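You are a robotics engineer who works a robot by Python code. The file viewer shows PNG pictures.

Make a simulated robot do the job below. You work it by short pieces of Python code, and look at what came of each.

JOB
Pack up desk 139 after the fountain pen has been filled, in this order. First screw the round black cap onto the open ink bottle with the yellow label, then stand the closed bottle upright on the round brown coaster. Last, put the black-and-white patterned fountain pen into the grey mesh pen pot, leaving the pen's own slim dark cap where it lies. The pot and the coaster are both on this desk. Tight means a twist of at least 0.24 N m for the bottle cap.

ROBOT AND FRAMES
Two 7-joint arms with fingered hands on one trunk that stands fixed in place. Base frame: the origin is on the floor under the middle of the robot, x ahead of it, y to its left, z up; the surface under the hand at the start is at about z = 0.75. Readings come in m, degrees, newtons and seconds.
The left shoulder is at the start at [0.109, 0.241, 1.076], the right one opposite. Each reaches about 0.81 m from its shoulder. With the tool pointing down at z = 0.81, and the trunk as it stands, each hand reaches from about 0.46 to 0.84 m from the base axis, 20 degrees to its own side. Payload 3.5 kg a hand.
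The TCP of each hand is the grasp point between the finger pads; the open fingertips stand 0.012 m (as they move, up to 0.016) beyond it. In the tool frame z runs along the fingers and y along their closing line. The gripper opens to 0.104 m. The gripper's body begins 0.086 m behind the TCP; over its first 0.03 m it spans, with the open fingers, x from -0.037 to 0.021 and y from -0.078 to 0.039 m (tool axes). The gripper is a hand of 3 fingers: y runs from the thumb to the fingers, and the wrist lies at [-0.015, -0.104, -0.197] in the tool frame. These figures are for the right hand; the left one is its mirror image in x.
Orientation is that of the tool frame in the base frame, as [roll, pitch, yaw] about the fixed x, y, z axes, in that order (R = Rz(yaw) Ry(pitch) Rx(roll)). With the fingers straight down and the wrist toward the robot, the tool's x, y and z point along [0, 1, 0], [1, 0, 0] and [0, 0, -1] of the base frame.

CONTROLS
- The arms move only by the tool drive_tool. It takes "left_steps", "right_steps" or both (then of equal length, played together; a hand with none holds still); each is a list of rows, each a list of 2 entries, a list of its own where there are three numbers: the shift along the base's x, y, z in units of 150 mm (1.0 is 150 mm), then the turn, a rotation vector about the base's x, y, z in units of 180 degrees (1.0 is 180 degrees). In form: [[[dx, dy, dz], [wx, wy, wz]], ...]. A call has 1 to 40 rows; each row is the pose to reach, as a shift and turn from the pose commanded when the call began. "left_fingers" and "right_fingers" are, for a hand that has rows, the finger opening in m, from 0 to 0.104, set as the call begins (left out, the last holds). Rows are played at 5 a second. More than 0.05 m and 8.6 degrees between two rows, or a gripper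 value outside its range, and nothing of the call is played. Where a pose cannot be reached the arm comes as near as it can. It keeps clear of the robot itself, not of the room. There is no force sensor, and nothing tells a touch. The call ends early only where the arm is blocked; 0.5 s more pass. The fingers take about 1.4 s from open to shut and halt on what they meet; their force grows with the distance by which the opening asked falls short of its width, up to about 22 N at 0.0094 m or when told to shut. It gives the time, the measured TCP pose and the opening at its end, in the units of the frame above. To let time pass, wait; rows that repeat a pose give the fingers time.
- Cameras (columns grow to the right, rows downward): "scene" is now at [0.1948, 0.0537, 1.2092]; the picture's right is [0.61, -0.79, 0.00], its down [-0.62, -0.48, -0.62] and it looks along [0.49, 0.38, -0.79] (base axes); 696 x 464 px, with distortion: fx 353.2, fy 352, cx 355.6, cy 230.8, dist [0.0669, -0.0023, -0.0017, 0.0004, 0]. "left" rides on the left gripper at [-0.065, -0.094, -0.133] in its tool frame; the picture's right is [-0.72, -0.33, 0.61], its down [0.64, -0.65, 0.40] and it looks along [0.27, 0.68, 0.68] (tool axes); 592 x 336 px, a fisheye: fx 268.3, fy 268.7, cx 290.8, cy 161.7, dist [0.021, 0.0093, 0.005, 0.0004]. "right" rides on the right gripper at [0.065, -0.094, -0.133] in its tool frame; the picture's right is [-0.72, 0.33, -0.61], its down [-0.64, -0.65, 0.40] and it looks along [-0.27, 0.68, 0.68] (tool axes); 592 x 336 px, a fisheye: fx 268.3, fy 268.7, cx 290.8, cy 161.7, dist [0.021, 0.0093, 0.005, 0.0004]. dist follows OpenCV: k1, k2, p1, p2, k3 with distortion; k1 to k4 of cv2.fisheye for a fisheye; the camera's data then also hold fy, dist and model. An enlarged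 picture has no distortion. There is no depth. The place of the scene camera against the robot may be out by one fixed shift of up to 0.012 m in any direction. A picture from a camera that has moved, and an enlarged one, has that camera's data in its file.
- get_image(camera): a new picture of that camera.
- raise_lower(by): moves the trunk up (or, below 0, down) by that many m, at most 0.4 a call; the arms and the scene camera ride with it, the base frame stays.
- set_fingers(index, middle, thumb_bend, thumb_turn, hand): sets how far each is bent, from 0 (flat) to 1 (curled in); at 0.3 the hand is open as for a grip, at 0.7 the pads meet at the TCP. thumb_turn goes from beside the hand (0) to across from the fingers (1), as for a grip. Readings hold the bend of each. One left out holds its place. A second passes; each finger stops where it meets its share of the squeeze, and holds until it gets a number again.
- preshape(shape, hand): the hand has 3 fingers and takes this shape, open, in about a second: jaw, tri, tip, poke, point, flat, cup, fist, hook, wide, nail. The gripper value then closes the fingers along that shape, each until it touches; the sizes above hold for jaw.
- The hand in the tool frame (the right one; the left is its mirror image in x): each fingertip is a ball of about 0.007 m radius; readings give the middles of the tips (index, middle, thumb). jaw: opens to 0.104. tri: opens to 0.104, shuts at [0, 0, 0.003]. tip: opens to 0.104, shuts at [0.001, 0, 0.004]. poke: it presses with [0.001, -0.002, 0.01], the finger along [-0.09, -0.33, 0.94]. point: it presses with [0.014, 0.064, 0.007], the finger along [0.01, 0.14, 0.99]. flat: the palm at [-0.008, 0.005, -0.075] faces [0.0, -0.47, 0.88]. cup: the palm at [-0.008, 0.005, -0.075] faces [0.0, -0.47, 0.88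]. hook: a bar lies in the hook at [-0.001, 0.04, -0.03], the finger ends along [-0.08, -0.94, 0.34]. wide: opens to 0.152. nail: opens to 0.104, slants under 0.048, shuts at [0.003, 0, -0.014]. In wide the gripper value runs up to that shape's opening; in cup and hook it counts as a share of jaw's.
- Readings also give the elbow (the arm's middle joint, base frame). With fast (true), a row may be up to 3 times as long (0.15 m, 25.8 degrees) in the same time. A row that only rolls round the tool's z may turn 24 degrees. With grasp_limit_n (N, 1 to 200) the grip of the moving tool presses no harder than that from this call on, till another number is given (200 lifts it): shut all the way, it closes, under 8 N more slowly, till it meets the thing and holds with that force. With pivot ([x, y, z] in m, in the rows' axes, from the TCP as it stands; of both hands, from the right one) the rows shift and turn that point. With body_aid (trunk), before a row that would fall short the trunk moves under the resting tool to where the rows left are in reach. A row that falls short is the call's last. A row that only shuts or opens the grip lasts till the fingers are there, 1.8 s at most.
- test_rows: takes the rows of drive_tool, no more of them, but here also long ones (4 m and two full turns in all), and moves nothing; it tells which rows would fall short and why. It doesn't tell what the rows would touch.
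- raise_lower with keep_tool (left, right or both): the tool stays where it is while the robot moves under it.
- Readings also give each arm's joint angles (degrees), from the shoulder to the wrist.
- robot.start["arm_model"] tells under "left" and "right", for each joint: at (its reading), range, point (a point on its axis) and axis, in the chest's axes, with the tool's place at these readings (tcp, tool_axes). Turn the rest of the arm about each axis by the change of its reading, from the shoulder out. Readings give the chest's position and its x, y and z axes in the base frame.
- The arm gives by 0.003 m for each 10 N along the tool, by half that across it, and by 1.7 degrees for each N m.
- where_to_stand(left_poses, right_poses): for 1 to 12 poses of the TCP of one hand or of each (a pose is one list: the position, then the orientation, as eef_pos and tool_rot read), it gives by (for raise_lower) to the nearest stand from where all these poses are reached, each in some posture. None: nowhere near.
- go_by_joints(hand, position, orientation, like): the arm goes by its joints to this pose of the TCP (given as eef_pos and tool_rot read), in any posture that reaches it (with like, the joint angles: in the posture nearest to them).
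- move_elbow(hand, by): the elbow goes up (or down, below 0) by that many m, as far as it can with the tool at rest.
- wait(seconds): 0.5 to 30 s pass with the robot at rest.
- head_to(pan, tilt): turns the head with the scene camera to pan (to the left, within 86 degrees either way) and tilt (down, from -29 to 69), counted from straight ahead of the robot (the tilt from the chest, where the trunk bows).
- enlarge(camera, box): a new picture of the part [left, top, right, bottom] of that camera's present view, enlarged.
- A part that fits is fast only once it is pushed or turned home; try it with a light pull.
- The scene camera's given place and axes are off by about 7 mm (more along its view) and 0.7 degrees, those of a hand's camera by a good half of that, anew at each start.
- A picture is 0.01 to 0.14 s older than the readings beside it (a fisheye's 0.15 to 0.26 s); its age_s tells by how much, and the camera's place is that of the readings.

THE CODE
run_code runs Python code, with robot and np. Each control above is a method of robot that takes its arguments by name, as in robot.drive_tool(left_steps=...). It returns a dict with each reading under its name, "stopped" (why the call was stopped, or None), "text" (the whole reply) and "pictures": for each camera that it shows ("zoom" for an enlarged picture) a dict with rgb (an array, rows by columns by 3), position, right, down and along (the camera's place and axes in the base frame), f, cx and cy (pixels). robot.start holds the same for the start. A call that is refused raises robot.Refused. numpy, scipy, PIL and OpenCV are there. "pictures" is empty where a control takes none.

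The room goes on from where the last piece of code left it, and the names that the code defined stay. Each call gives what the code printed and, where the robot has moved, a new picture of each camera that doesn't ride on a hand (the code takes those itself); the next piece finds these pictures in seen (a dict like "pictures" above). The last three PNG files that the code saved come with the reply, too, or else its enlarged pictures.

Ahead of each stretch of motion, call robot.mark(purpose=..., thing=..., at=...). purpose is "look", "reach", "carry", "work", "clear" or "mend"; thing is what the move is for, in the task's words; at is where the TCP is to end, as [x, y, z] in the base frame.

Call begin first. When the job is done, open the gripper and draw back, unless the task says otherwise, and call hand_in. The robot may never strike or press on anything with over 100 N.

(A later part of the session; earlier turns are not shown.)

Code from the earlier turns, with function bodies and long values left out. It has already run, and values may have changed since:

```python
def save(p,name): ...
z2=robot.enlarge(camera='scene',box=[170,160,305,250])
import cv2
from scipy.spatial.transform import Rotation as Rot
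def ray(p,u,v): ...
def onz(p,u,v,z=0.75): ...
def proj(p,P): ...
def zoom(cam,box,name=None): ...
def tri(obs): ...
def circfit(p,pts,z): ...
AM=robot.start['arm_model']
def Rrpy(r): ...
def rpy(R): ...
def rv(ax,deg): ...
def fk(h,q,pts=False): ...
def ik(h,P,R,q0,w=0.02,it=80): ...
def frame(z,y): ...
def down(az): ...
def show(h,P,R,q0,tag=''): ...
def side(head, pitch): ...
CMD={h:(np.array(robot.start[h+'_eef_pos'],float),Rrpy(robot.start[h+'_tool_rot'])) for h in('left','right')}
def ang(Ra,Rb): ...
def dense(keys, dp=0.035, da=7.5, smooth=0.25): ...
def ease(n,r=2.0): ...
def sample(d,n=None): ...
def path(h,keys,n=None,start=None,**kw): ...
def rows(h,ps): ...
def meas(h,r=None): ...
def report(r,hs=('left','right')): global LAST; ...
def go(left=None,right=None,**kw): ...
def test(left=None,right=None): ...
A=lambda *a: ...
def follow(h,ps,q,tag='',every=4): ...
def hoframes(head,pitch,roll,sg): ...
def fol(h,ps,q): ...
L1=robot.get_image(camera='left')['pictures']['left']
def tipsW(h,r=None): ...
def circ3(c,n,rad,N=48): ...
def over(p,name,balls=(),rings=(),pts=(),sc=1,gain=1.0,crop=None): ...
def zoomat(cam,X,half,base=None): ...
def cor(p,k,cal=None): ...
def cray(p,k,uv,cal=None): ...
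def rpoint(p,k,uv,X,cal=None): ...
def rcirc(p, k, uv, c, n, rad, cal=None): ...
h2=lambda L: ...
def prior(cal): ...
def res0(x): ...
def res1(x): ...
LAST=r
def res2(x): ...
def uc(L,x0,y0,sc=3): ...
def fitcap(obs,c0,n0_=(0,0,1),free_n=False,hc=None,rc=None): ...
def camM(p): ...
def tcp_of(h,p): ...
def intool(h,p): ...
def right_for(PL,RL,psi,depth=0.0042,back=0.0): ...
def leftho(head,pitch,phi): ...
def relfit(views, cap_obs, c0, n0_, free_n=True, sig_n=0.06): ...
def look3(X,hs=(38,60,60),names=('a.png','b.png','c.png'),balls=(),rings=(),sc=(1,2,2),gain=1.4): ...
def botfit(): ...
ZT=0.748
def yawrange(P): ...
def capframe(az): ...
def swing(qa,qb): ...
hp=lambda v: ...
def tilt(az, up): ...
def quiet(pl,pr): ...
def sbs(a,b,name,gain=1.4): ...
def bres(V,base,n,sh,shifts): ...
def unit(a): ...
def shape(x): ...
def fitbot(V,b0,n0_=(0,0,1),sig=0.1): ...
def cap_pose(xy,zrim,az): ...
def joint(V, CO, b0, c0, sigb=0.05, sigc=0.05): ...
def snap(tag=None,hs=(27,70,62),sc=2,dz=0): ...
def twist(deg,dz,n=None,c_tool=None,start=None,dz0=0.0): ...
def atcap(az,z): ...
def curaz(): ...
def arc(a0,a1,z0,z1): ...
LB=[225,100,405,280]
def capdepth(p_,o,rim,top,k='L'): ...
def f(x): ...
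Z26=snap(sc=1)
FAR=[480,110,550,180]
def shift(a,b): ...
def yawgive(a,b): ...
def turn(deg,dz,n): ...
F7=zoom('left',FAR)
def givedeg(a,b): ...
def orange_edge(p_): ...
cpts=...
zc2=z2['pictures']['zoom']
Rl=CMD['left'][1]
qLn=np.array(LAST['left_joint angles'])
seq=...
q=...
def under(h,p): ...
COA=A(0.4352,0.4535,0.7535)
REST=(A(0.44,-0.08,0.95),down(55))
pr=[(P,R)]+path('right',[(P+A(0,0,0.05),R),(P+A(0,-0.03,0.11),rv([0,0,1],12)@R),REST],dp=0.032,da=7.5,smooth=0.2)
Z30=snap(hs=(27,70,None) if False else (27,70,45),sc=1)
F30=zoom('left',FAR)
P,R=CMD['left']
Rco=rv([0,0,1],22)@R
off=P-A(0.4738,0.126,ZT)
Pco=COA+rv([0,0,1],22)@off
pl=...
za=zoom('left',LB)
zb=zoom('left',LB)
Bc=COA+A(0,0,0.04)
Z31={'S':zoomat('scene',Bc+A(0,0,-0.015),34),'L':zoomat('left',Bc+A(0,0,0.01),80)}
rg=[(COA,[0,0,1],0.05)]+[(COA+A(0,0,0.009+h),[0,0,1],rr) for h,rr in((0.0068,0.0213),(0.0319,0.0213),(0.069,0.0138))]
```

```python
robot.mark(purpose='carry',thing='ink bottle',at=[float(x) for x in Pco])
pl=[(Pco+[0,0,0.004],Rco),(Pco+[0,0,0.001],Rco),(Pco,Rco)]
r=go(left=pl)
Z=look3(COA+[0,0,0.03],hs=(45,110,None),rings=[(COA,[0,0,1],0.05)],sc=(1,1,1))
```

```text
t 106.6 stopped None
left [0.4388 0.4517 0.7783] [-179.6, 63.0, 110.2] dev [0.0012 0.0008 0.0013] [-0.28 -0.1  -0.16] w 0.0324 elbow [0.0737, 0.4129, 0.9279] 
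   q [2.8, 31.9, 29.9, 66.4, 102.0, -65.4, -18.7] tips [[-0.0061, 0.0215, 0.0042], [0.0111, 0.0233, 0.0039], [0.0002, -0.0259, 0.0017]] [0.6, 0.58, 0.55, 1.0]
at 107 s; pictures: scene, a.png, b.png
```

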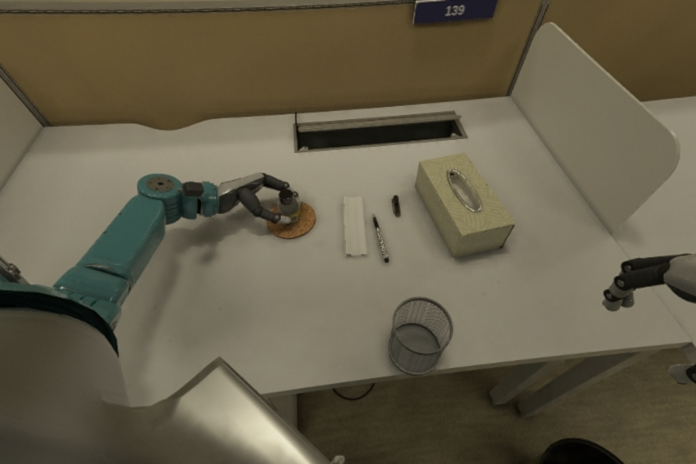

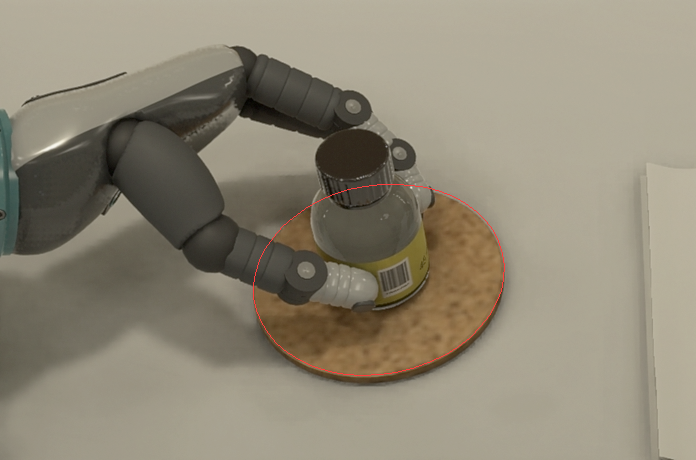

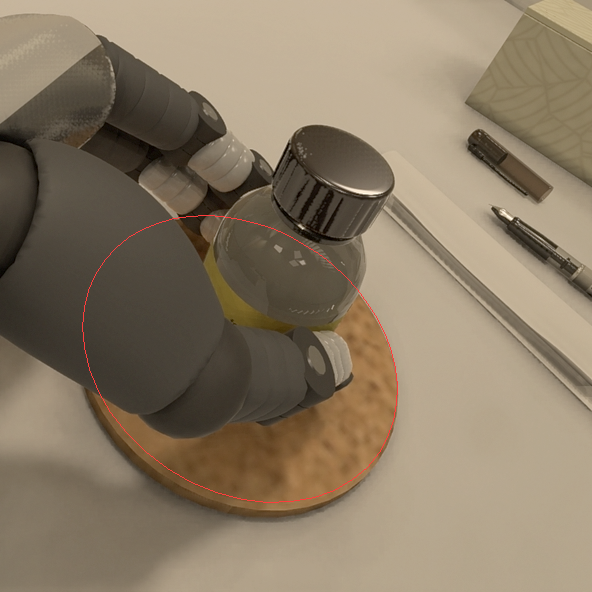

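```python
NIB=np.array([0.549,0.330,0.754]); TAIL=np.array([0.470,0.238,0.754])
Zp={}
Zp['S']=zoomat('scene',(NIB+TAIL)/2,40); over(cor(Zp['S'],'S'),'a.png',pts=[NIB,TAIL],gain=1.3)
Zp['L']=zoomat('left',(NIB+TAIL)/2+[0.02,0.02,0],70); over(cor(Zp['L'],'L'),'b.png',pts=[NIB,TAIL],gain=1.3)
Zp['R']=zoomat('right',(NIB+TAIL)/2,45); over(cor(Zp['R'],'R'),'c.png',pts=[NIB,TAIL],gain=1.3)
```

```text
at 107 s; pictures: a.png, b.png, c.png
```

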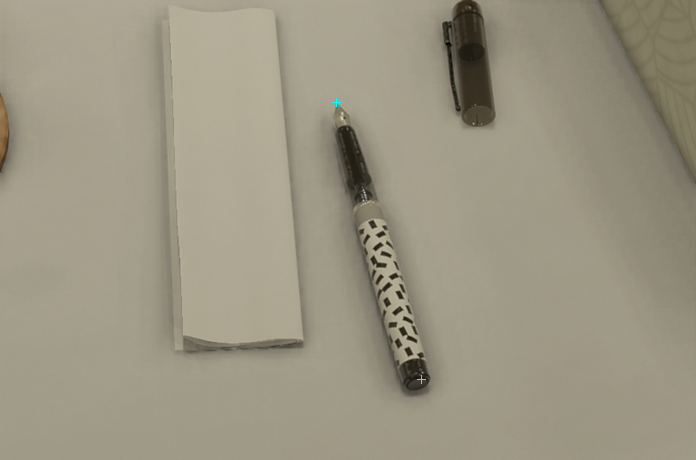

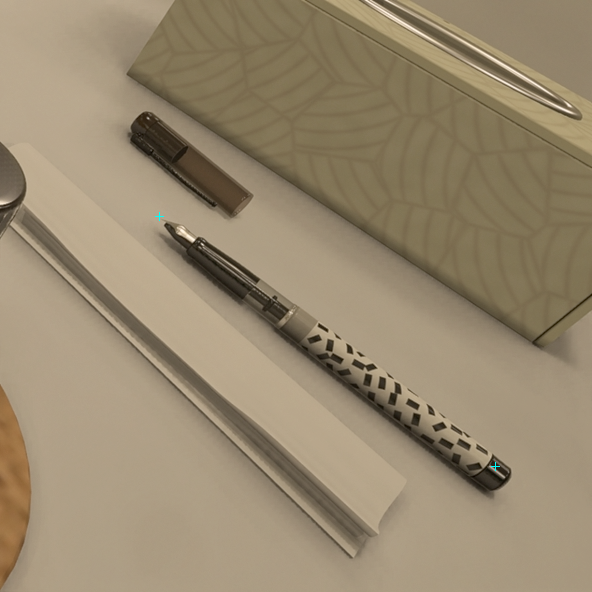

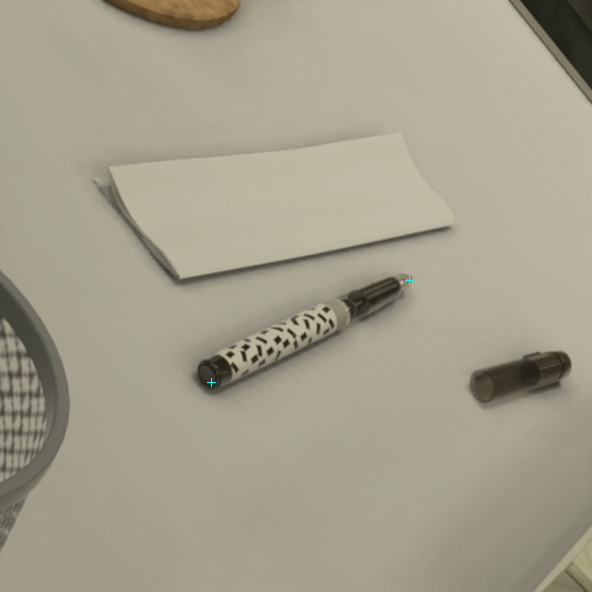

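```python
C={k:cor(Zp[k],k) for k in 'SLR'}
def T3(s,l,r_):
    X,e=tri([(C['S'],*s),(C['L'],*l),(C['R'],*r_)]); print(X,e,[onz(C[k],*p,z=0.7535)[:2] for k,p in zip('SLR',(s,l,r_))]); return X
TAIL=T3((416,380),(499,478),(207,375))
NIB=T3((338,104),(166,222),(414,276))
BAND=T3((368,213),(298,325),(339,313))
d=(NIB-TAIL); print(np.linalg.norm(d),np.degrees(np.arctan2(d[1],d[0])),np.linalg.norm(BAND-TAIL))
print('cap open end',T3((478,115),(237,204),(481,387)),'cap top',T3((466,5),(140,121),(568,362)))
print(AM['left']['range'])
q0=np.array(LAST['left_joint angles'])
u=d/np.linalg.norm(d); u[2]=0
G=TAIL+u*0.078; G[2]=0.745
Rg=down(-40.5)
pl=path('left',[(Pco+[-0.004,0.012,0.05],Rco),(np.r_[G[:2],0.84],Rg),(G,Rg)])
print(len(pl),quiet(pl,None))
qg,em,m,el,tr=fol('left',pl,q0); print(qg.round(),em,m,el,tr)
POT=np.array([0.3636,0.114])
for h in (-20,-30,-40,-50,-60,-70):
    for p in (0,10,20,30):
        Rp=under(h,p); 
        Pp=np.r_[POT,0.86]
        p2=path('left',[(G+[0,0,0.10],Rg),(Pp+[0,0,0.09],Rp),(Pp,Rp)],start=(G,Rg))
        q2,em,m,el,tr=fol('left',p2,qg); print(h,p,len(p2),q2.round(),round(em,4),round(m,1),el.round(2),round(tr))
```

```text
[0.4676 0.239  0.7544] [0.0008, 0.0015, 0.0008] [array([0.4689, 0.2393]), array([0.4663, 0.2389]), array([0.4687, 0.2409])]
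[0.5477 0.3285 0.7557] [0.0003, 0.002, 0.0023] [array([0.5491, 0.3292]), array([0.5476, 0.3273]), array([0.5516, 0.3346])]
[0.5134 0.2903 0.7558] [0.0004, 0.0033, 0.003] [array([0.5152, 0.2916]), array([0.5113, 0.2891]), array([0.518 , 0.2961])]
0.12013170316588656 48.16693176786729 0.06880645216907906
[0.5749 0.2863 0.7551] [0.0006, 0.0008, 0.0012] [array([0.5759, 0.2864]), array([0.5761, 0.285 ]), array([0.5772, 0.29  ])]
[0.6162 0.3184 0.7571] [0.0007, 0.0026, 0.0031] [array([0.6185, 0.3202]), array([0.6182, 0.3156]), array([0.6234, 0.327 ])]
cap open end [0.5749 0.2863 0.7551] cap top [0.6162 0.3184 0.7571]
[[-66.0, 170.0], [-23.0, 147.0], [-147.0, 147.0], [2.0, 144.0], [-164.0, 164.0], [-115.0, 115.0], [-172.0, 172.0]]
16 every row is in reach
[ 26.  37. -18.  86.  59. -61. -33.] 3.2698171502935635e-16 54.41904498430755 [0.1732 0.4161 0.9514] 67.35106728979663
-20 0 21 [ -5.  55. -42. 121.  14.  19. -78.] 0.0 22.8 [0.05 0.48 0.99] 115
-20 10 20 [ -1.  60. -45. 128.  29.   7. -83.] 0.0 16.1 [0.07 0.49 1.01] 106
-20 20 19 [ -18.   36.  -12.  133.   76.  -34. -131.] 0.0118 11.0 [-0.01  0.41  0.94] 137
-20 30 18 [ -15.   27.   -7.  136.   65.  -53. -115.] 0.0145 7.6 [-0.01  0.38  0.92] 119
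-30 0 22 [ 20.  64. -68. 117.  22.  29. -78.] 0.0 27.1 [0.12 0.5  1.03] 147
-30 10 21 [ -15.   41.  -14.  123.  110.  -36. -169.] 0.0 2.9 [0.01 0.43 0.95] 169
-30 20 20 [  -7.   53.  -24.  128.   99.  -27. -145.] 0.0 15.7 [0.05 0.47 0.98] 142
-30 30 19 [  -1.   53.  -25.  132.   82.  -35. -118.] 0.0 12.4 [0.07 0.47 0.98] 114
-40 0 22 [  -8.  -10.   22.  112.   88. -102. -172.] 0.0352 0.0 [0.01 0.2  0.88] 210
-40 10 22 [ -10.   33.   -7.  118.  108.  -57. -167.] 0.0 5.0 [0.02 0.4  0.93] 161
-40 20 21 [  -6.   41.  -13.  123.  101.  -52. -150.] 0.0 21.3 [0.04 0.44 0.95] 143
-40 30 20 [   1.   46.  -18.  126.   93.  -53. -131.] 0.0 18.1 [0.07 0.45 0.96] 123
-50 0 23 [  -3.    2.   15.  106.   96. -102. -172.] 0.0172 0.0 [0.04 0.26 0.88] 189
-50 10 22 [  -3.   30.   -6.  111.  108.  -73. -167.] 0.0 4.9 [0.05 0.39 0.91] 159
-50 20 22 [   0.   37.  -11.  116.  104.  -68. -153.] 0.0 18.9 [0.07 0.42 0.93] 144
-50 30 21 [   6.   42.  -16.  120.   99.  -67. -138.] 0.0 24.4 [0.09 0.44 0.95] 128
-60 0 24 [   6.   -0.   18.   99.   94. -115. -172.] 0.005 0.0 [0.09 0.25 0.87] 188
-60 10 23 [   4.   29.   -7.  104.  109.  -85. -168.] 0.0 4.0 [0.08 0.38 0.91] 158
-60 20 23 [   8.   34.  -12.  109.  106.  -81. -156.] 0.0 15.9 [0.1  0.41 0.92] 146
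-60 30 22 [  13.   39.  -18.  113.  102.  -79. -143.] 0.0 28.5 [0.12 0.42 0.94] 132
-70 0 25 [  11.    8.    9.   92.  101. -115. -172.] 0.0107 0.0 [0.12 0.29 0.88] 177
-70 10 24 [  13.   28.  -10.   97.  111.  -96. -170.] 0.0 2.3 [0.12 0.38 0.91] 159
-70 20 24 [  15.   33.  -15.  102.  108.  -92. -159.] 0.0 12.7 [0.13 0.4  0.92] 148
-70 30 23 [  20.   37.  -21.  106.  105.  -89. -148.] 0.0 23.7 [0.15 0.41 0.94] 136
at 107 s; pictures: scene
```

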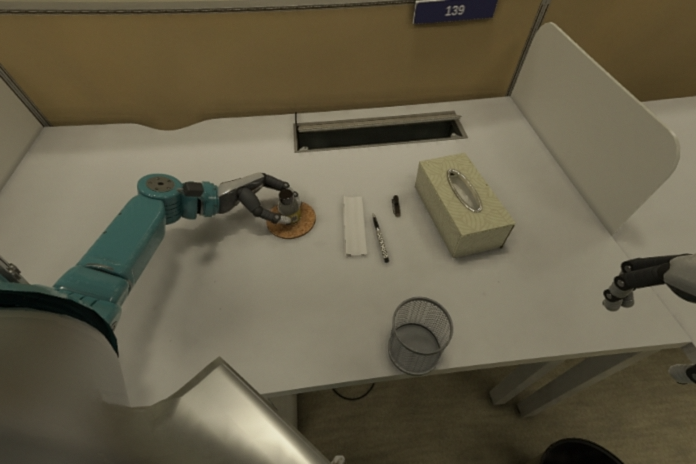

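```python
u=(NIB-TAIL); u[2]=0; u/=np.linalg.norm(u); HP=np.degrees(np.arctan2(u[1],u[0]))
Rg=down(HP-90)
G=TAIL+u*0.080
UP=Pco+np.array([-0.005,0.014,0.072])
robot.mark(purpose='clear',thing='ink bottle',at=[float(x) for x in UP])
r=go(left=[CMD['left']],left_fingers=0.066)
p=robot.get_image(camera='left')['pictures']['left']; save(p,'a.png')
HOV=np.r_[G[:2],0.81]
full=path('left',[(UP,Rco),(np.r_[G[:2]+[-0.025,0.04],0.85],Rot.from_rotvec(0.75*Rot.from_matrix(Rg@Rco.T).as_rotvec()).as_matrix()@Rco),(HOV,Rg)])
print(len(full),quiet(full,None))
BT=np.array([0.4352,0.4535])
for P,R in full:
    tp=P+np.array(r['left_fingertips'])@R.T
    print(P.round(3),[(round(float(np.linalg.norm(t[:2]-BT)),3),round(float(t[2]),3)) for t in tp])
```

```text
t 108.2 stopped None
left [0.4374 0.4506 0.7763] [-179.3, 62.9, 110.6] dev [-0.0002 -0.0003 -0.0007] [-0.23  0.06 -0.03] w 0.0638 elbow [0.0737, 0.4129, 0.9279] 
   q [2.8, 31.9, 29.8, 66.3, 101.9, -65.4, -18.7] tips [[-0.0061, 0.0405, 0.0043], [0.0117, 0.0388, 0.0043], [-0.0006, -0.0404, 0.0037]] [0.45, 0.45, 0.46, 0.99]
15 every row is in reach
[0.437 0.453 0.79 ] [(0.042, 0.794), (0.04, 0.778), (0.039, 0.789)]
[0.435 0.459 0.82 ] [(0.042, 0.823), (0.041, 0.808), (0.039, 0.819)]
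[0.438 0.453 0.847] [(0.044, 0.851), (0.042, 0.836), (0.038, 0.844)]
[0.445 0.44  0.849] [(0.053, 0.855), (0.048, 0.84), (0.038, 0.845)]
[0.452 0.425 0.849] [(0.066, 0.855), (0.06, 0.842), (0.042, 0.843)]
[0.459 0.411 0.849] [(0.081, 0.856), (0.074, 0.843), (0.048, 0.842)]
[0.467 0.397 0.85 ] [(0.097, 0.856), (0.089, 0.845), (0.057, 0.841)]
[0.474 0.383 0.85 ] [(0.114, 0.855), (0.106, 0.846), (0.066, 0.841)]
[0.481 0.369 0.85 ] [(0.132, 0.855), (0.123, 0.847), (0.077, 0.841)]
[0.488 0.355 0.85 ] [(0.149, 0.854), (0.14, 0.847), (0.088, 0.841)]
[0.495 0.341 0.846] [(0.166, 0.849), (0.157, 0.844), (0.1, 0.838)]
[0.503 0.327 0.838] [(0.183, 0.838), (0.175, 0.835), (0.112, 0.831)]
[0.512 0.313 0.825] [(0.2, 0.823), (0.192, 0.821), (0.125, 0.819)]
[0.518 0.303 0.814] [(0.213, 0.81), (0.206, 0.81), (0.136, 0.81)]
[0.521 0.299 0.81 ] [(0.217, 0.806), (0.211, 0.806), (0.14, 0.806)]
at 108 s; pictures: scene, a.png
```

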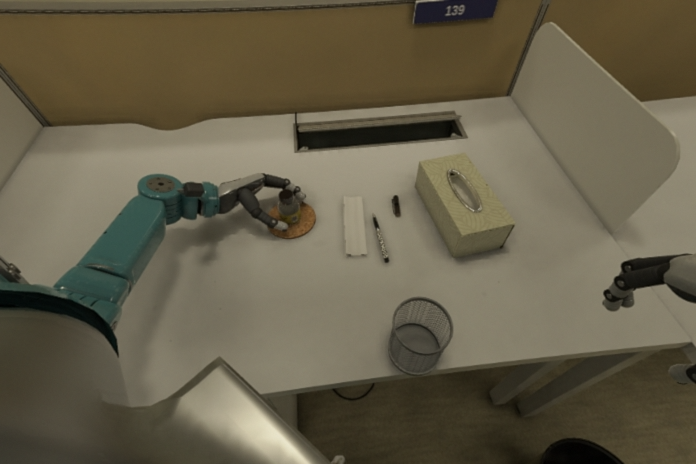

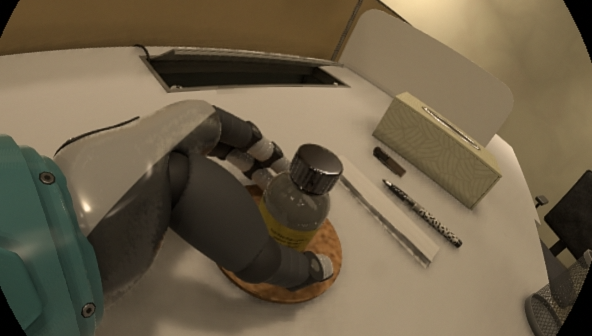

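```python
robot.mark(purpose='reach',thing='fountain pen',at=[float(G[0]),float(G[1]),0.745])
r=go(left=full)
if not r['stopped']:
    r=robot.preshape(shape='nail',hand='left'); report(r,['left']); print(r['text'])
    p=robot.get_image(camera='left')['pictures']['left']; save(p,'a.png')
    z=zoomat('scene',np.r_[G[:2],0.79],70); over(cor(z,'S'),'b.png',balls=tipsW('left'),pts=[NIB,TAIL,G],gain=1.3)
    z=zoomat('right',np.r_[G[:2],0.79],60); over(cor(z,'R'),'c.png',balls=tipsW('left'),pts=[NIB,TAIL,G],gain=1.3)
```

```text
t 111.6 stopped None
left [0.5226 0.2975 0.8085] [-179.9, -0.1, 48.2] dev [ 0.0017 -0.0011 -0.0015] [0.14 0.01 0.03] w 0.0638 elbow [0.1836, 0.4319, 0.9688] 
   q [29.3, 40.5, -16.2, 93.3, 61.2, -69.3, -28.5] tips [[-0.0061, 0.0405, 0.0043], [0.0117, 0.0388, 0.0043], [-0.0006, -0.0404, 0.0037]] [0.45, 0.45, 0.46, 0.99]
t 112.5 stopped None
left [0.5223 0.2977 0.8085] [-180.0, 0.0, 48.2] dev [ 0.0014 -0.0009 -0.0015] [0.   0.   0.03] w 0.0976 elbow [0.1843, 0.4308, 0.9661] 
   q [29.2, 40.5, -16.1, 93.3, 61.3, -69.2, -28.5] tips [[-0.0004, 0.0584, 0.0021], [0.009, -0.004, -0.0419], [-0.0003, -0.0591, 0.002]] [0.32, 0.9, 0.33, 0.97]
clock: 112.5
left_eef_pos: [0.5223, 0.2977, 0.8085]
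left_tool_rot: [-180.0, 0.0, 48.2]
left_width: 0.0976
left_shape: nail
left_bend: [0.32, 0.9, 0.33, 0.97]
left_fingertips: [[-0.0004, 0.0584, 0.0021], [0.009, -0.004, -0.0419], [-0.0003, -0.0591, 0.002]]
left_joint angles: [29.2, 40.5, -16.1, 93.3, 61.3, -69.2, -28.5]
left_elbow: [0.1843, 0.4308, 0.9661]
right_eef_pos: [0.4408, -0.0788, 0.9517]
right_tool_rot: [-180.0, 0.0, 144.9]
right_width: 0.0585
right_shape: jaw
right_bend: [0.47, 0.47, 0.48, 1.0]
right_fingertips: [[0.0056, 0.0368, 0.0045], [-0.0111, 0.0369, 0.0043], [-0.0001, -0.0384, 0.0037]]
right_joint angles: [79.8, 44.6, -74.2, 122.7, 66.5, -64.5, 22.6]
right_elbow: [0.2976, -0.4344, 1.1126]
trunk travel left (down, up): [-0.275, 0.479]
chest position: [0.0536, 0.0009, 1.1802]
chest axes: [[0.9889, 0.0, -0.1486], [0.0, 1.0, 0.0], [0.1486, 0.0, 0.9889]]
head pan, tilt: [37.7, 51.8]
at 113 s; pictures: scene, a.png, b.png, c.png
```

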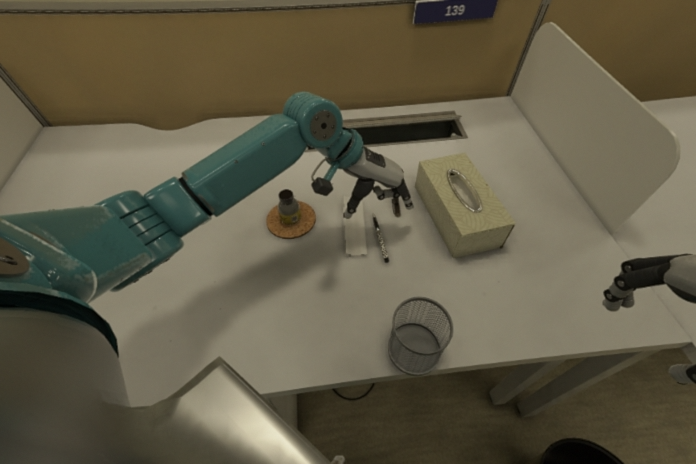

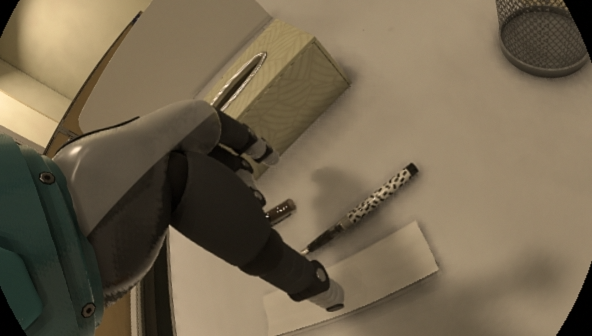

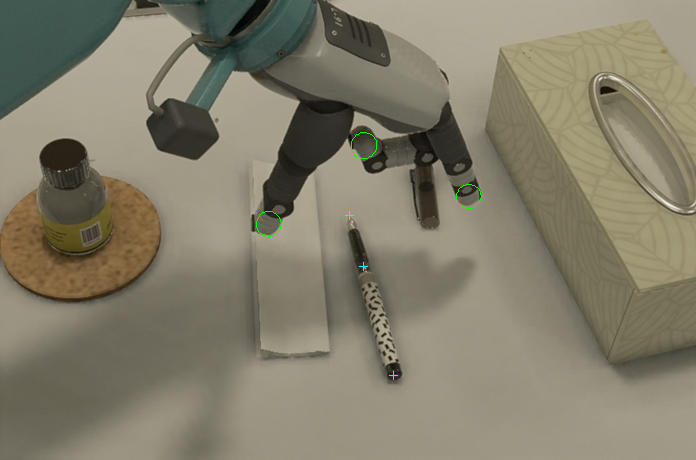

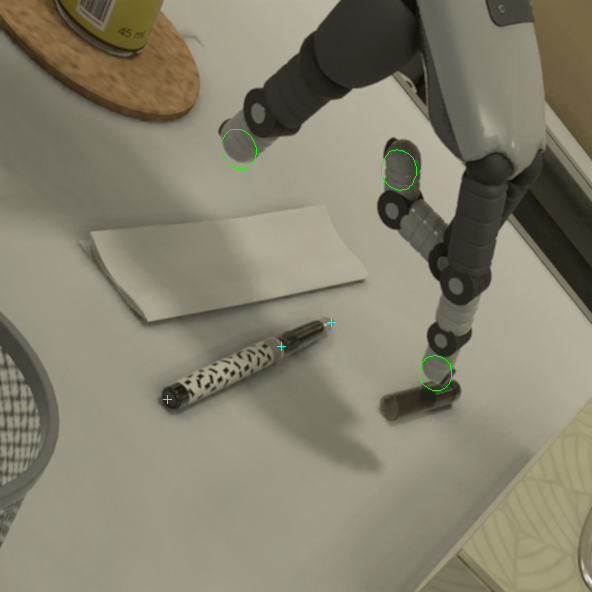

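```python
P1=np.r_[G[:2],0.772]
pl=[(np.r_[G[:2],z_],Rg) for z_ in (0.805,0.797,0.788,0.780,0.775,0.772)]
r=go(left=pl,left_fingers=0.022)
print(tipsW('left'))
Z=look3(np.r_[G[:2],0.765],hs=(36,55,32),balls=tipsW('left')[[0,2]],sc=(1,1,1))
```

```text
t 114.5 stopped None
left [0.521  0.2993 0.7717] [-180.0, 0.0, 48.2] dev [ 0.0001  0.0007 -0.0003] [0.   0.   0.03] w 0.0299 elbow [0.1768, 0.4251, 0.9575] 
   q [27.4, 38.5, -17.2, 88.4, 60.6, -64.5, -32.7] tips [[-0.002, 0.0188, -0.0147], [0.009, -0.0038, -0.0461], [-0.0017, -0.0238, -0.0145]] [0.72, 0.93, 0.46, 1.0]
[[0.5337 0.2853 0.7864]
 [0.5242 0.3085 0.8178]
 [0.5021 0.3139 0.7862]]
at 115 s; pictures: scene, a.png, b.png, c.png
```

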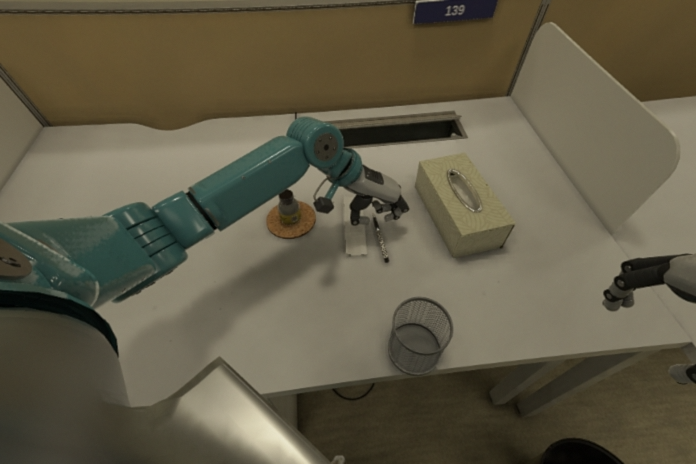

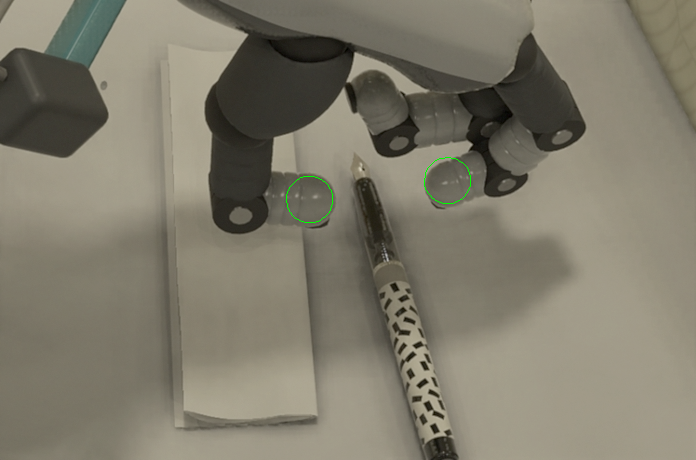

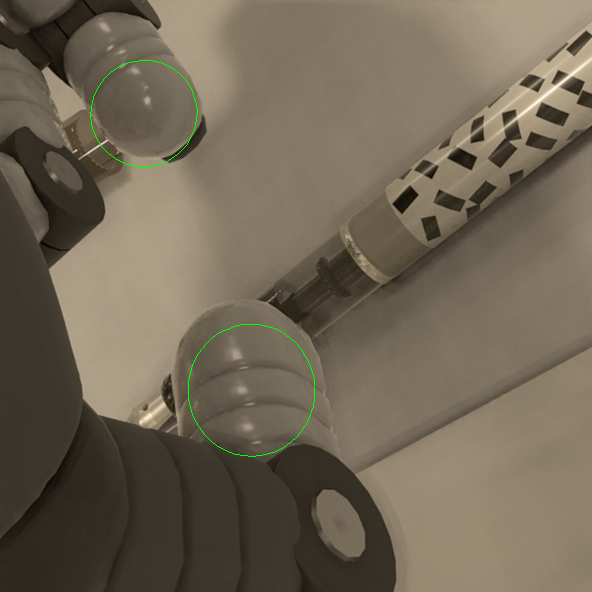

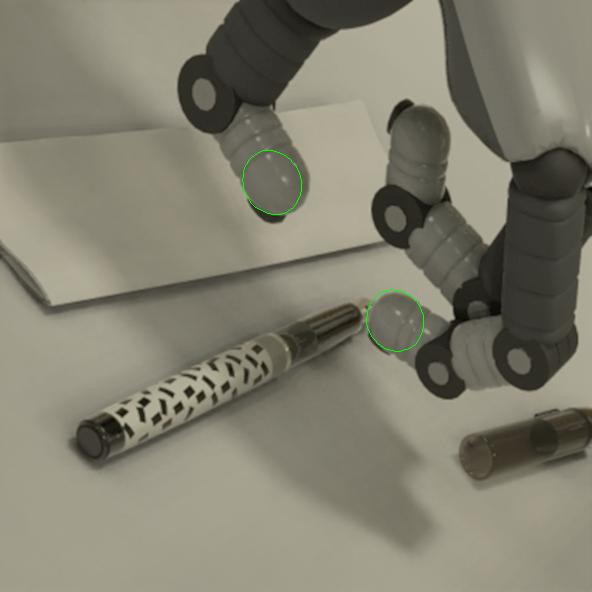

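```python
r=robot.get_image(camera='left'); print(r['text'][:700]); report(r,['left'])
tw=tipsW('left'); print(tw)
Z=look3(np.r_[G[:2],0.765],hs=(36,55,32),balls=tw[[0,2]],sc=(1,1,1))
for k,nm in zip('SLR',('a.png','b.png','c.png')):
    over(cor(Z[k],k),nm,balls=tw[[0,2]],rings=[(TAIL+u*s+[0,0,0.7540-TAIL[2]],u,0.0055) for s in (0.04,0.066,0.072,0.085)],gain=1.3)
```

```text
taken
t None stopped None
Traceback (most recent call last):
  File "code91", line 1, in <module>
    r=robot.get_image(camera='left'); print(r['text'][:700]); report(r,['left'])
                                                              ~~~~~~^^^^^^^^^^^^
  File "code8", line 47, in report
    P,R=meas(h,r)
        ~~~~^^^^^
  File "code8", line 41, in meas
    r=r or LAST; return np.array(r[h+'_eef_pos']),Rrpy(r[h+'_tool_rot'])
                                 ~^^^^^^^^^^^^^^
KeyError: 'left_eef_pos'
at 115 s; pictures: none, as the robot has not moved
```

```python
tl=np.array([[-0.002,0.0188,-0.0147],[-0.0017,-0.0238,-0.0145]])
tw=P1+tl@Rg.T
Z=look3(np.r_[G[:2],0.765],hs=(36,55,32),sc=(1,1,1))
for k,nm in zip('SLR',('a.png','b.png','c.png')):
    over(cor(Z[k],k),nm,balls=tw,rings=[(TAIL+u*s+[0,0,0.7540-TAIL[2]],u,0.0055) for s in (0.04,0.066,0.072,0.085)],gain=1.3)
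```

```text
at 115 s; pictures: a.png, b.png, c.png
```

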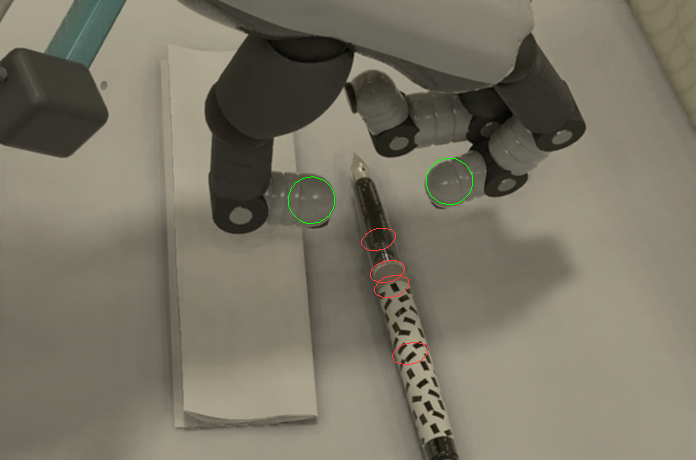

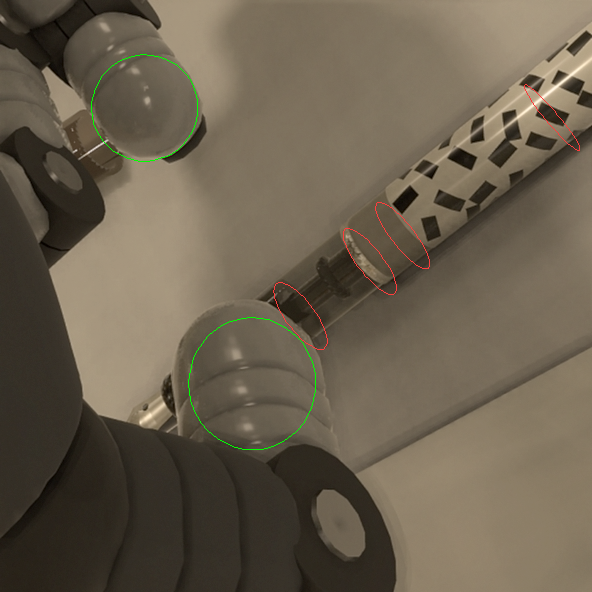

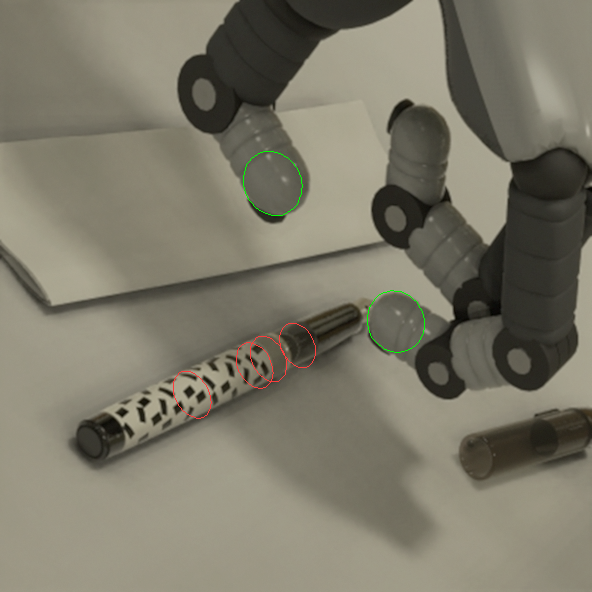

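```python
CS,CR=cor(Z['S'],'S'),cor(Z['R'],'R')
P2=np.r_[(G+u*0.003+Rg[:,1]*0.0015)[:2],0.741]
capA=np.array([0.5749,0.2863,0.7545]);capB=np.array([0.6162,0.3184,0.7545])
for nm,s_,r_ in (('mPIP',(487,130),(476,310)),('mDIP',(398,143),(396,218)),('iDIP',(506,184),(440,371)),('iPIP',(562,137),(518,358)),('tIP',(240,215),(203,94)),('tnail',(320,226),(273,220)),('inail',(438,206),(378,346))):
    X,e=tri([(CS,*s_),(CR,*r_)]); t=Rg.T@(X-P1); W=P2+Rg@t
    dd=min(np.linalg.norm(W-(capA+(capB-capA)*s)) for s in np.linspace(0,1,30))
    print(nm,t,e,W,'to cap axis',round(dd,4))
print(Rg.T@(capA-P2))
for uv in ((316,415),(303,220)): print('paper edge',Rg.T@(onz(CS,*uv,z=0.751)-P2))
```

```text
mPIP [ 0.0036  0.0308 -0.0303] [0.0006, 0.0006] [0.5494 0.282  0.7713] to cap axis 0.0308
mDIP [ 0.0026  0.0032 -0.0312] [0.0006, 0.0006] [0.5281 0.2996 0.7722] to cap axis 0.0518
iDIP [-0.0076  0.0351 -0.0178] [0.0008, 0.0008] [0.5451 0.2707 0.7588] to cap axis 0.0339
iPIP [-0.0109  0.0489 -0.0397] [0.0005, 0.0005] [0.5532 0.2591 0.7807] to cap axis 0.0436
tIP [-0.0074 -0.0465 -0.0201] [0.0005, 0.0005] [0.4844 0.3253 0.7611] to cap axis 0.0987
tnail [-0.0033 -0.0203 -0.0064] [0.0021, 0.0021] [0.5067 0.311  0.7474] to cap axis 0.0729
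inail [-0.0003  0.0171 -0.0032] [0.0014, 0.0014] [0.5366 0.2882 0.7442] to cap axis 0.0397
[ 0.0238  0.0469 -0.0135]
paper edge [-0.058  -0.0337 -0.01  ]
paper edge [ 0.0163 -0.0229 -0.01  ]
at 115 s; pictures: none, as the robot has not moved
```

```python
Pm=np.r_[P2[:2],0.754]
pl=[(P1+(Pm-P1)*s,Rg) for s in (0.3,0.7,1.0)]
r=go(left=pl,left_fingers=0.014)
tl=np.array(r['left_fingertips'])[[0,2]]; tw=Pm+tl@Rg.T; print(tw)
Z=look3(np.r_[G[:2],0.76],hs=(30,45,28),sc=(1,1,1))
for k,nm in zip('SLR',('a.png','b.png','c.png')):
    over(cor(Z[k],k),nm,balls=tw,rings=[(TAIL+u*s+[0,0,0.7540-TAIL[2]],u,0.0055) for s in (0.066,0.072,0.085)],gain=1.3)
```

```text
t 115.7 stopped None
left [0.5248 0.2996 0.7529] [-180.0, 0.0, 48.2] dev [ 0.0008 -0.0003 -0.0011] [0.   0.   0.03] w 0.0141 elbow [0.1776, 0.4148, 0.9523] 
   q [27.7, 37.2, -17.9, 84.7, 60.6, -62.4, -35.4] tips [[-0.0027, 0.0112, -0.0146], [0.0092, -0.004, -0.0475], [-0.0029, -0.0151, -0.0154]] [0.74, 0.93, 0.5, 1.0]
[[0.5306 0.2904 0.7686]
 [0.5108 0.3078 0.7694]]
at 116 s; pictures: scene, a.png, b.png, c.png
```

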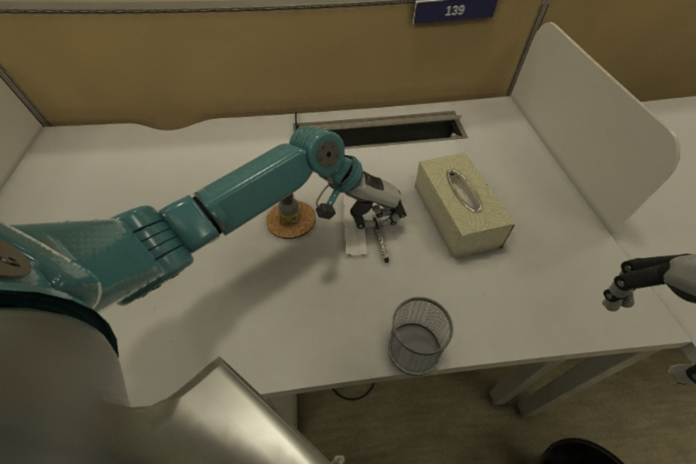

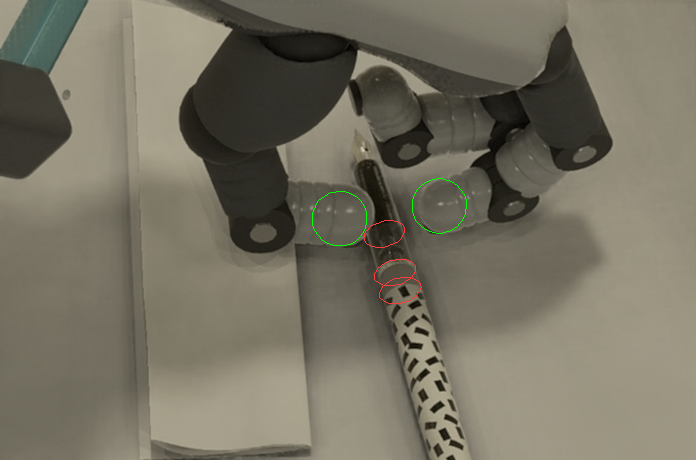

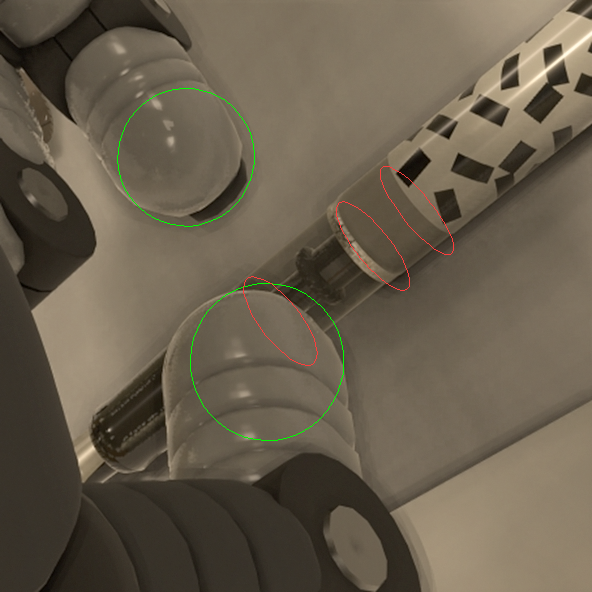

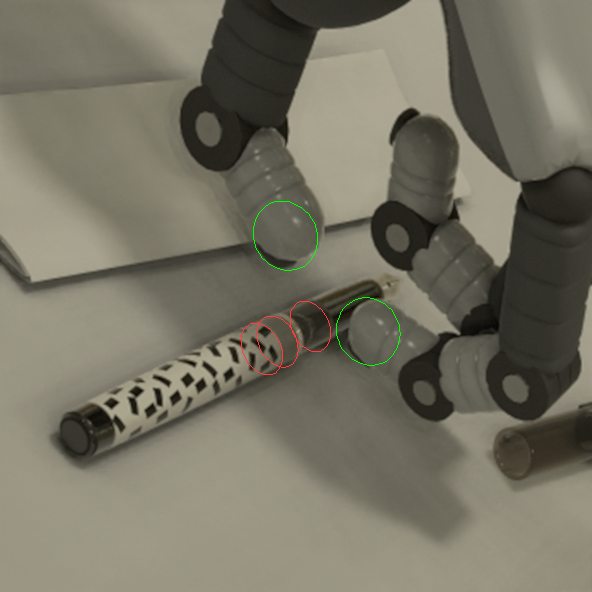

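```python
P3=np.r_[(P2+Rg[:,1]*0.0005)[:2],0.7402]
pl=[(np.r_[P3[:2],z_],Rg) for z_ in (0.752,0.747,0.7425,0.7402)]
r=go(left=pl,left_fingers=0.018)
tl=np.array(r['left_fingertips'])[[0,2]]; tw=P3+tl@Rg.T; print(tw)
Z=look3(np.r_[G[:2],0.756],hs=(30,45,28),sc=(1,1,1))
for k,nm in zip('SLR',('a.png','b.png','c.png')):
    over(cor(Z[k],k),nm,balls=tw,rings=[(TAIL+u*s+[0,0,0.7540-TAIL[2]],u,0.0055) for s in (0.072,)],gain=1.3)
```

```text
t 116.8 stopped None
left [0.5254 0.3    0.7428] [179.9, -0.1, 48.2] dev [0.001  0.0005 0.0026] [ 0.01 -0.14  0.03] w 0.0184 elbow [0.1806, 0.4103, 0.9511] 
   q [27.6, 36.3, -18.3, 82.6, 60.6, -61.0, -37.0] tips [[-0.0031, 0.0163, -0.0141], [0.0089, -0.0028, -0.0467], [-0.0038, -0.0162, -0.0151]] [0.73, 0.93, 0.5, 1.0]
[[0.5345 0.2863 0.7543]
 [0.5098 0.3075 0.7553]]
at 117 s; pictures: scene, a.png, b.png, c.png
```

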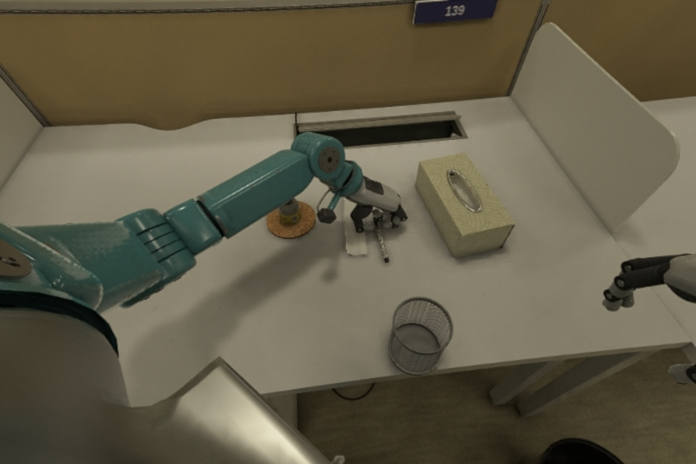

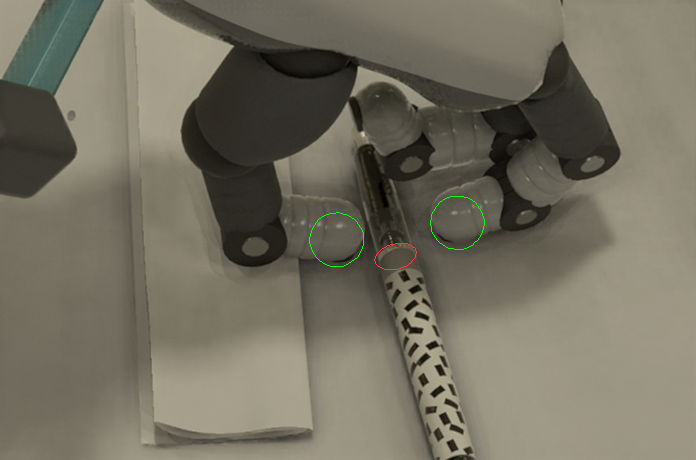

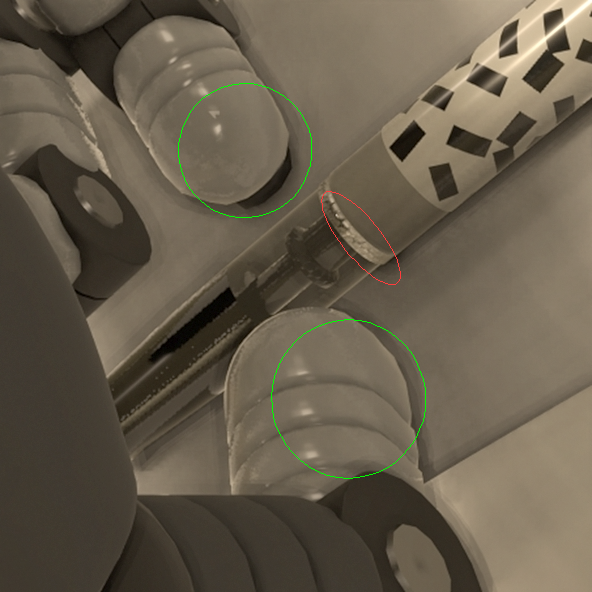

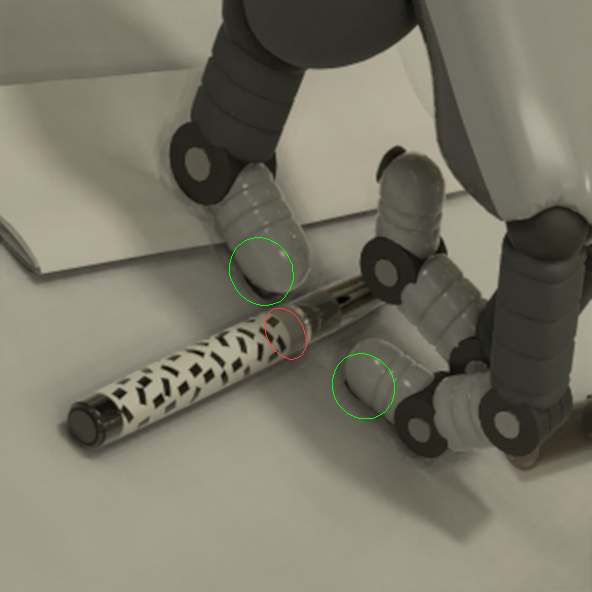

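```python
r=go(left=[CMD['left']],left_fingers=0.0,grasp_limit_n=5)
tw=tipsW('left')[[0,2]]; print(tw)
Z=look3(np.r_[G[:2],0.756],hs=(30,45,28),sc=(1,1,1),balls=tw)
```

```text
t 117.5 stopped None
left [0.5274 0.2987 0.7428] [179.6, -0.1, 48.3] dev [ 0.003  -0.0008  0.0026] [-0.19 -0.36  0.13] w 0.0097 elbow [0.1806, 0.4103, 0.9511] 
   q [27.5, 36.3, -18.2, 82.8, 60.7, -60.8, -36.9] tips [[-0.0035, 0.01, -0.0139], [0.0089, -0.0028, -0.0467], [-0.0016, -0.0117, -0.0155]] [0.75, 0.93, 0.5, 1.0]
[[0.5324 0.2895 0.7568]
 [0.5175 0.3053 0.7582]]
at 118 s; pictures: scene, a.png, b.png, c.png
```

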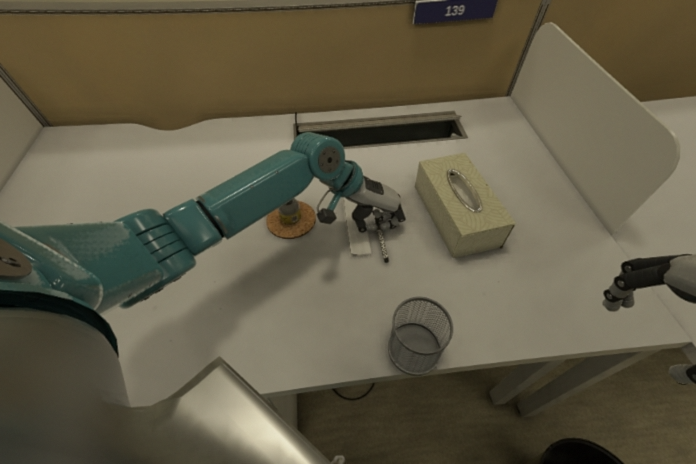

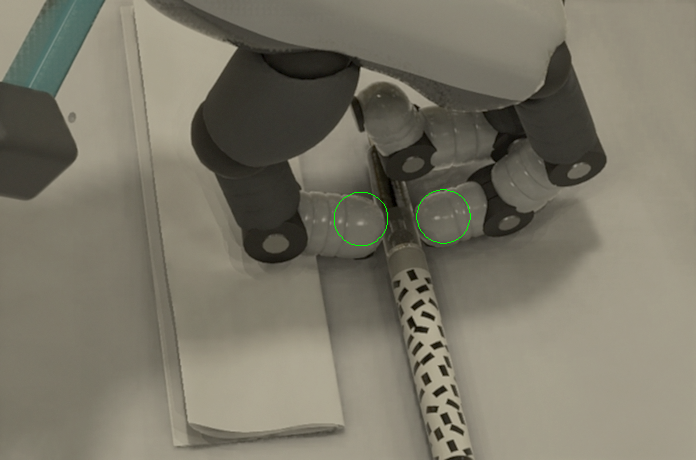

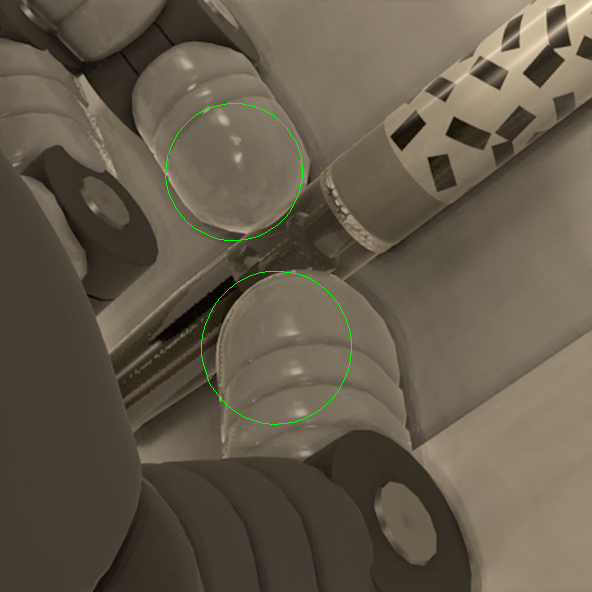

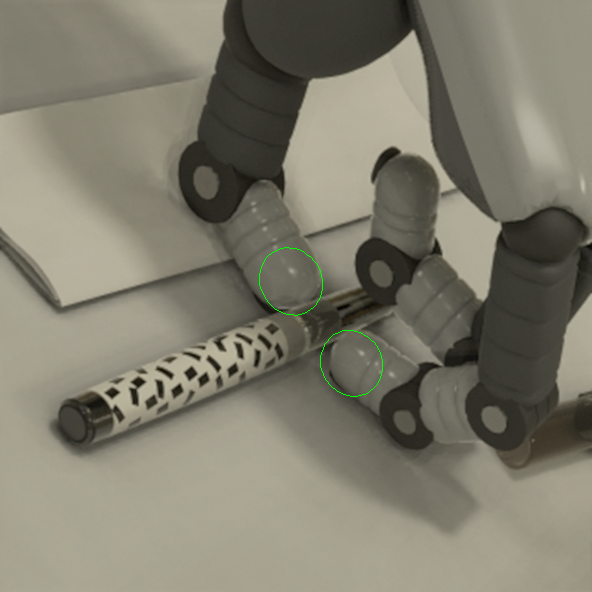

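```python
robot.mark(purpose='carry',thing='fountain pen',at=[float(POT[0]),float(POT[1]),0.85])
pl=[(np.r_[P3[:2],z_],Rg) for z_ in (0.746,0.753,0.761,0.769)]
r=go(left=pl)
tw=tipsW('left')[[0,2]]; print(tw)
Z=look3(np.r_[G[:2]-u[:2]*0.02,0.772],hs=(45,70,42),sc=(1,1,1))
```

```text
t 118.8 stopped None
left [0.5265 0.3007 0.7694] [179.9, -0.1, 48.2] dev [0.0021 0.0012 0.0004] [ 0.01 -0.14  0.03] w 0.0049 elbow [0.1832, 0.4199, 0.9568] 
   q [28.2, 38.1, -17.6, 86.9, 60.7, -64.1, -33.5] tips [[-0.0035, 0.0077, -0.0143], [0.0094, -0.0038, -0.0573], [-0.0035, -0.0124, -0.0147]] [0.75, 1.0, 0.5, 1.0]
[[0.5299 0.293  0.7837]
 [0.5149 0.3064 0.7841]]
at 119 s; pictures: scene, a.png, b.png, c.png
```

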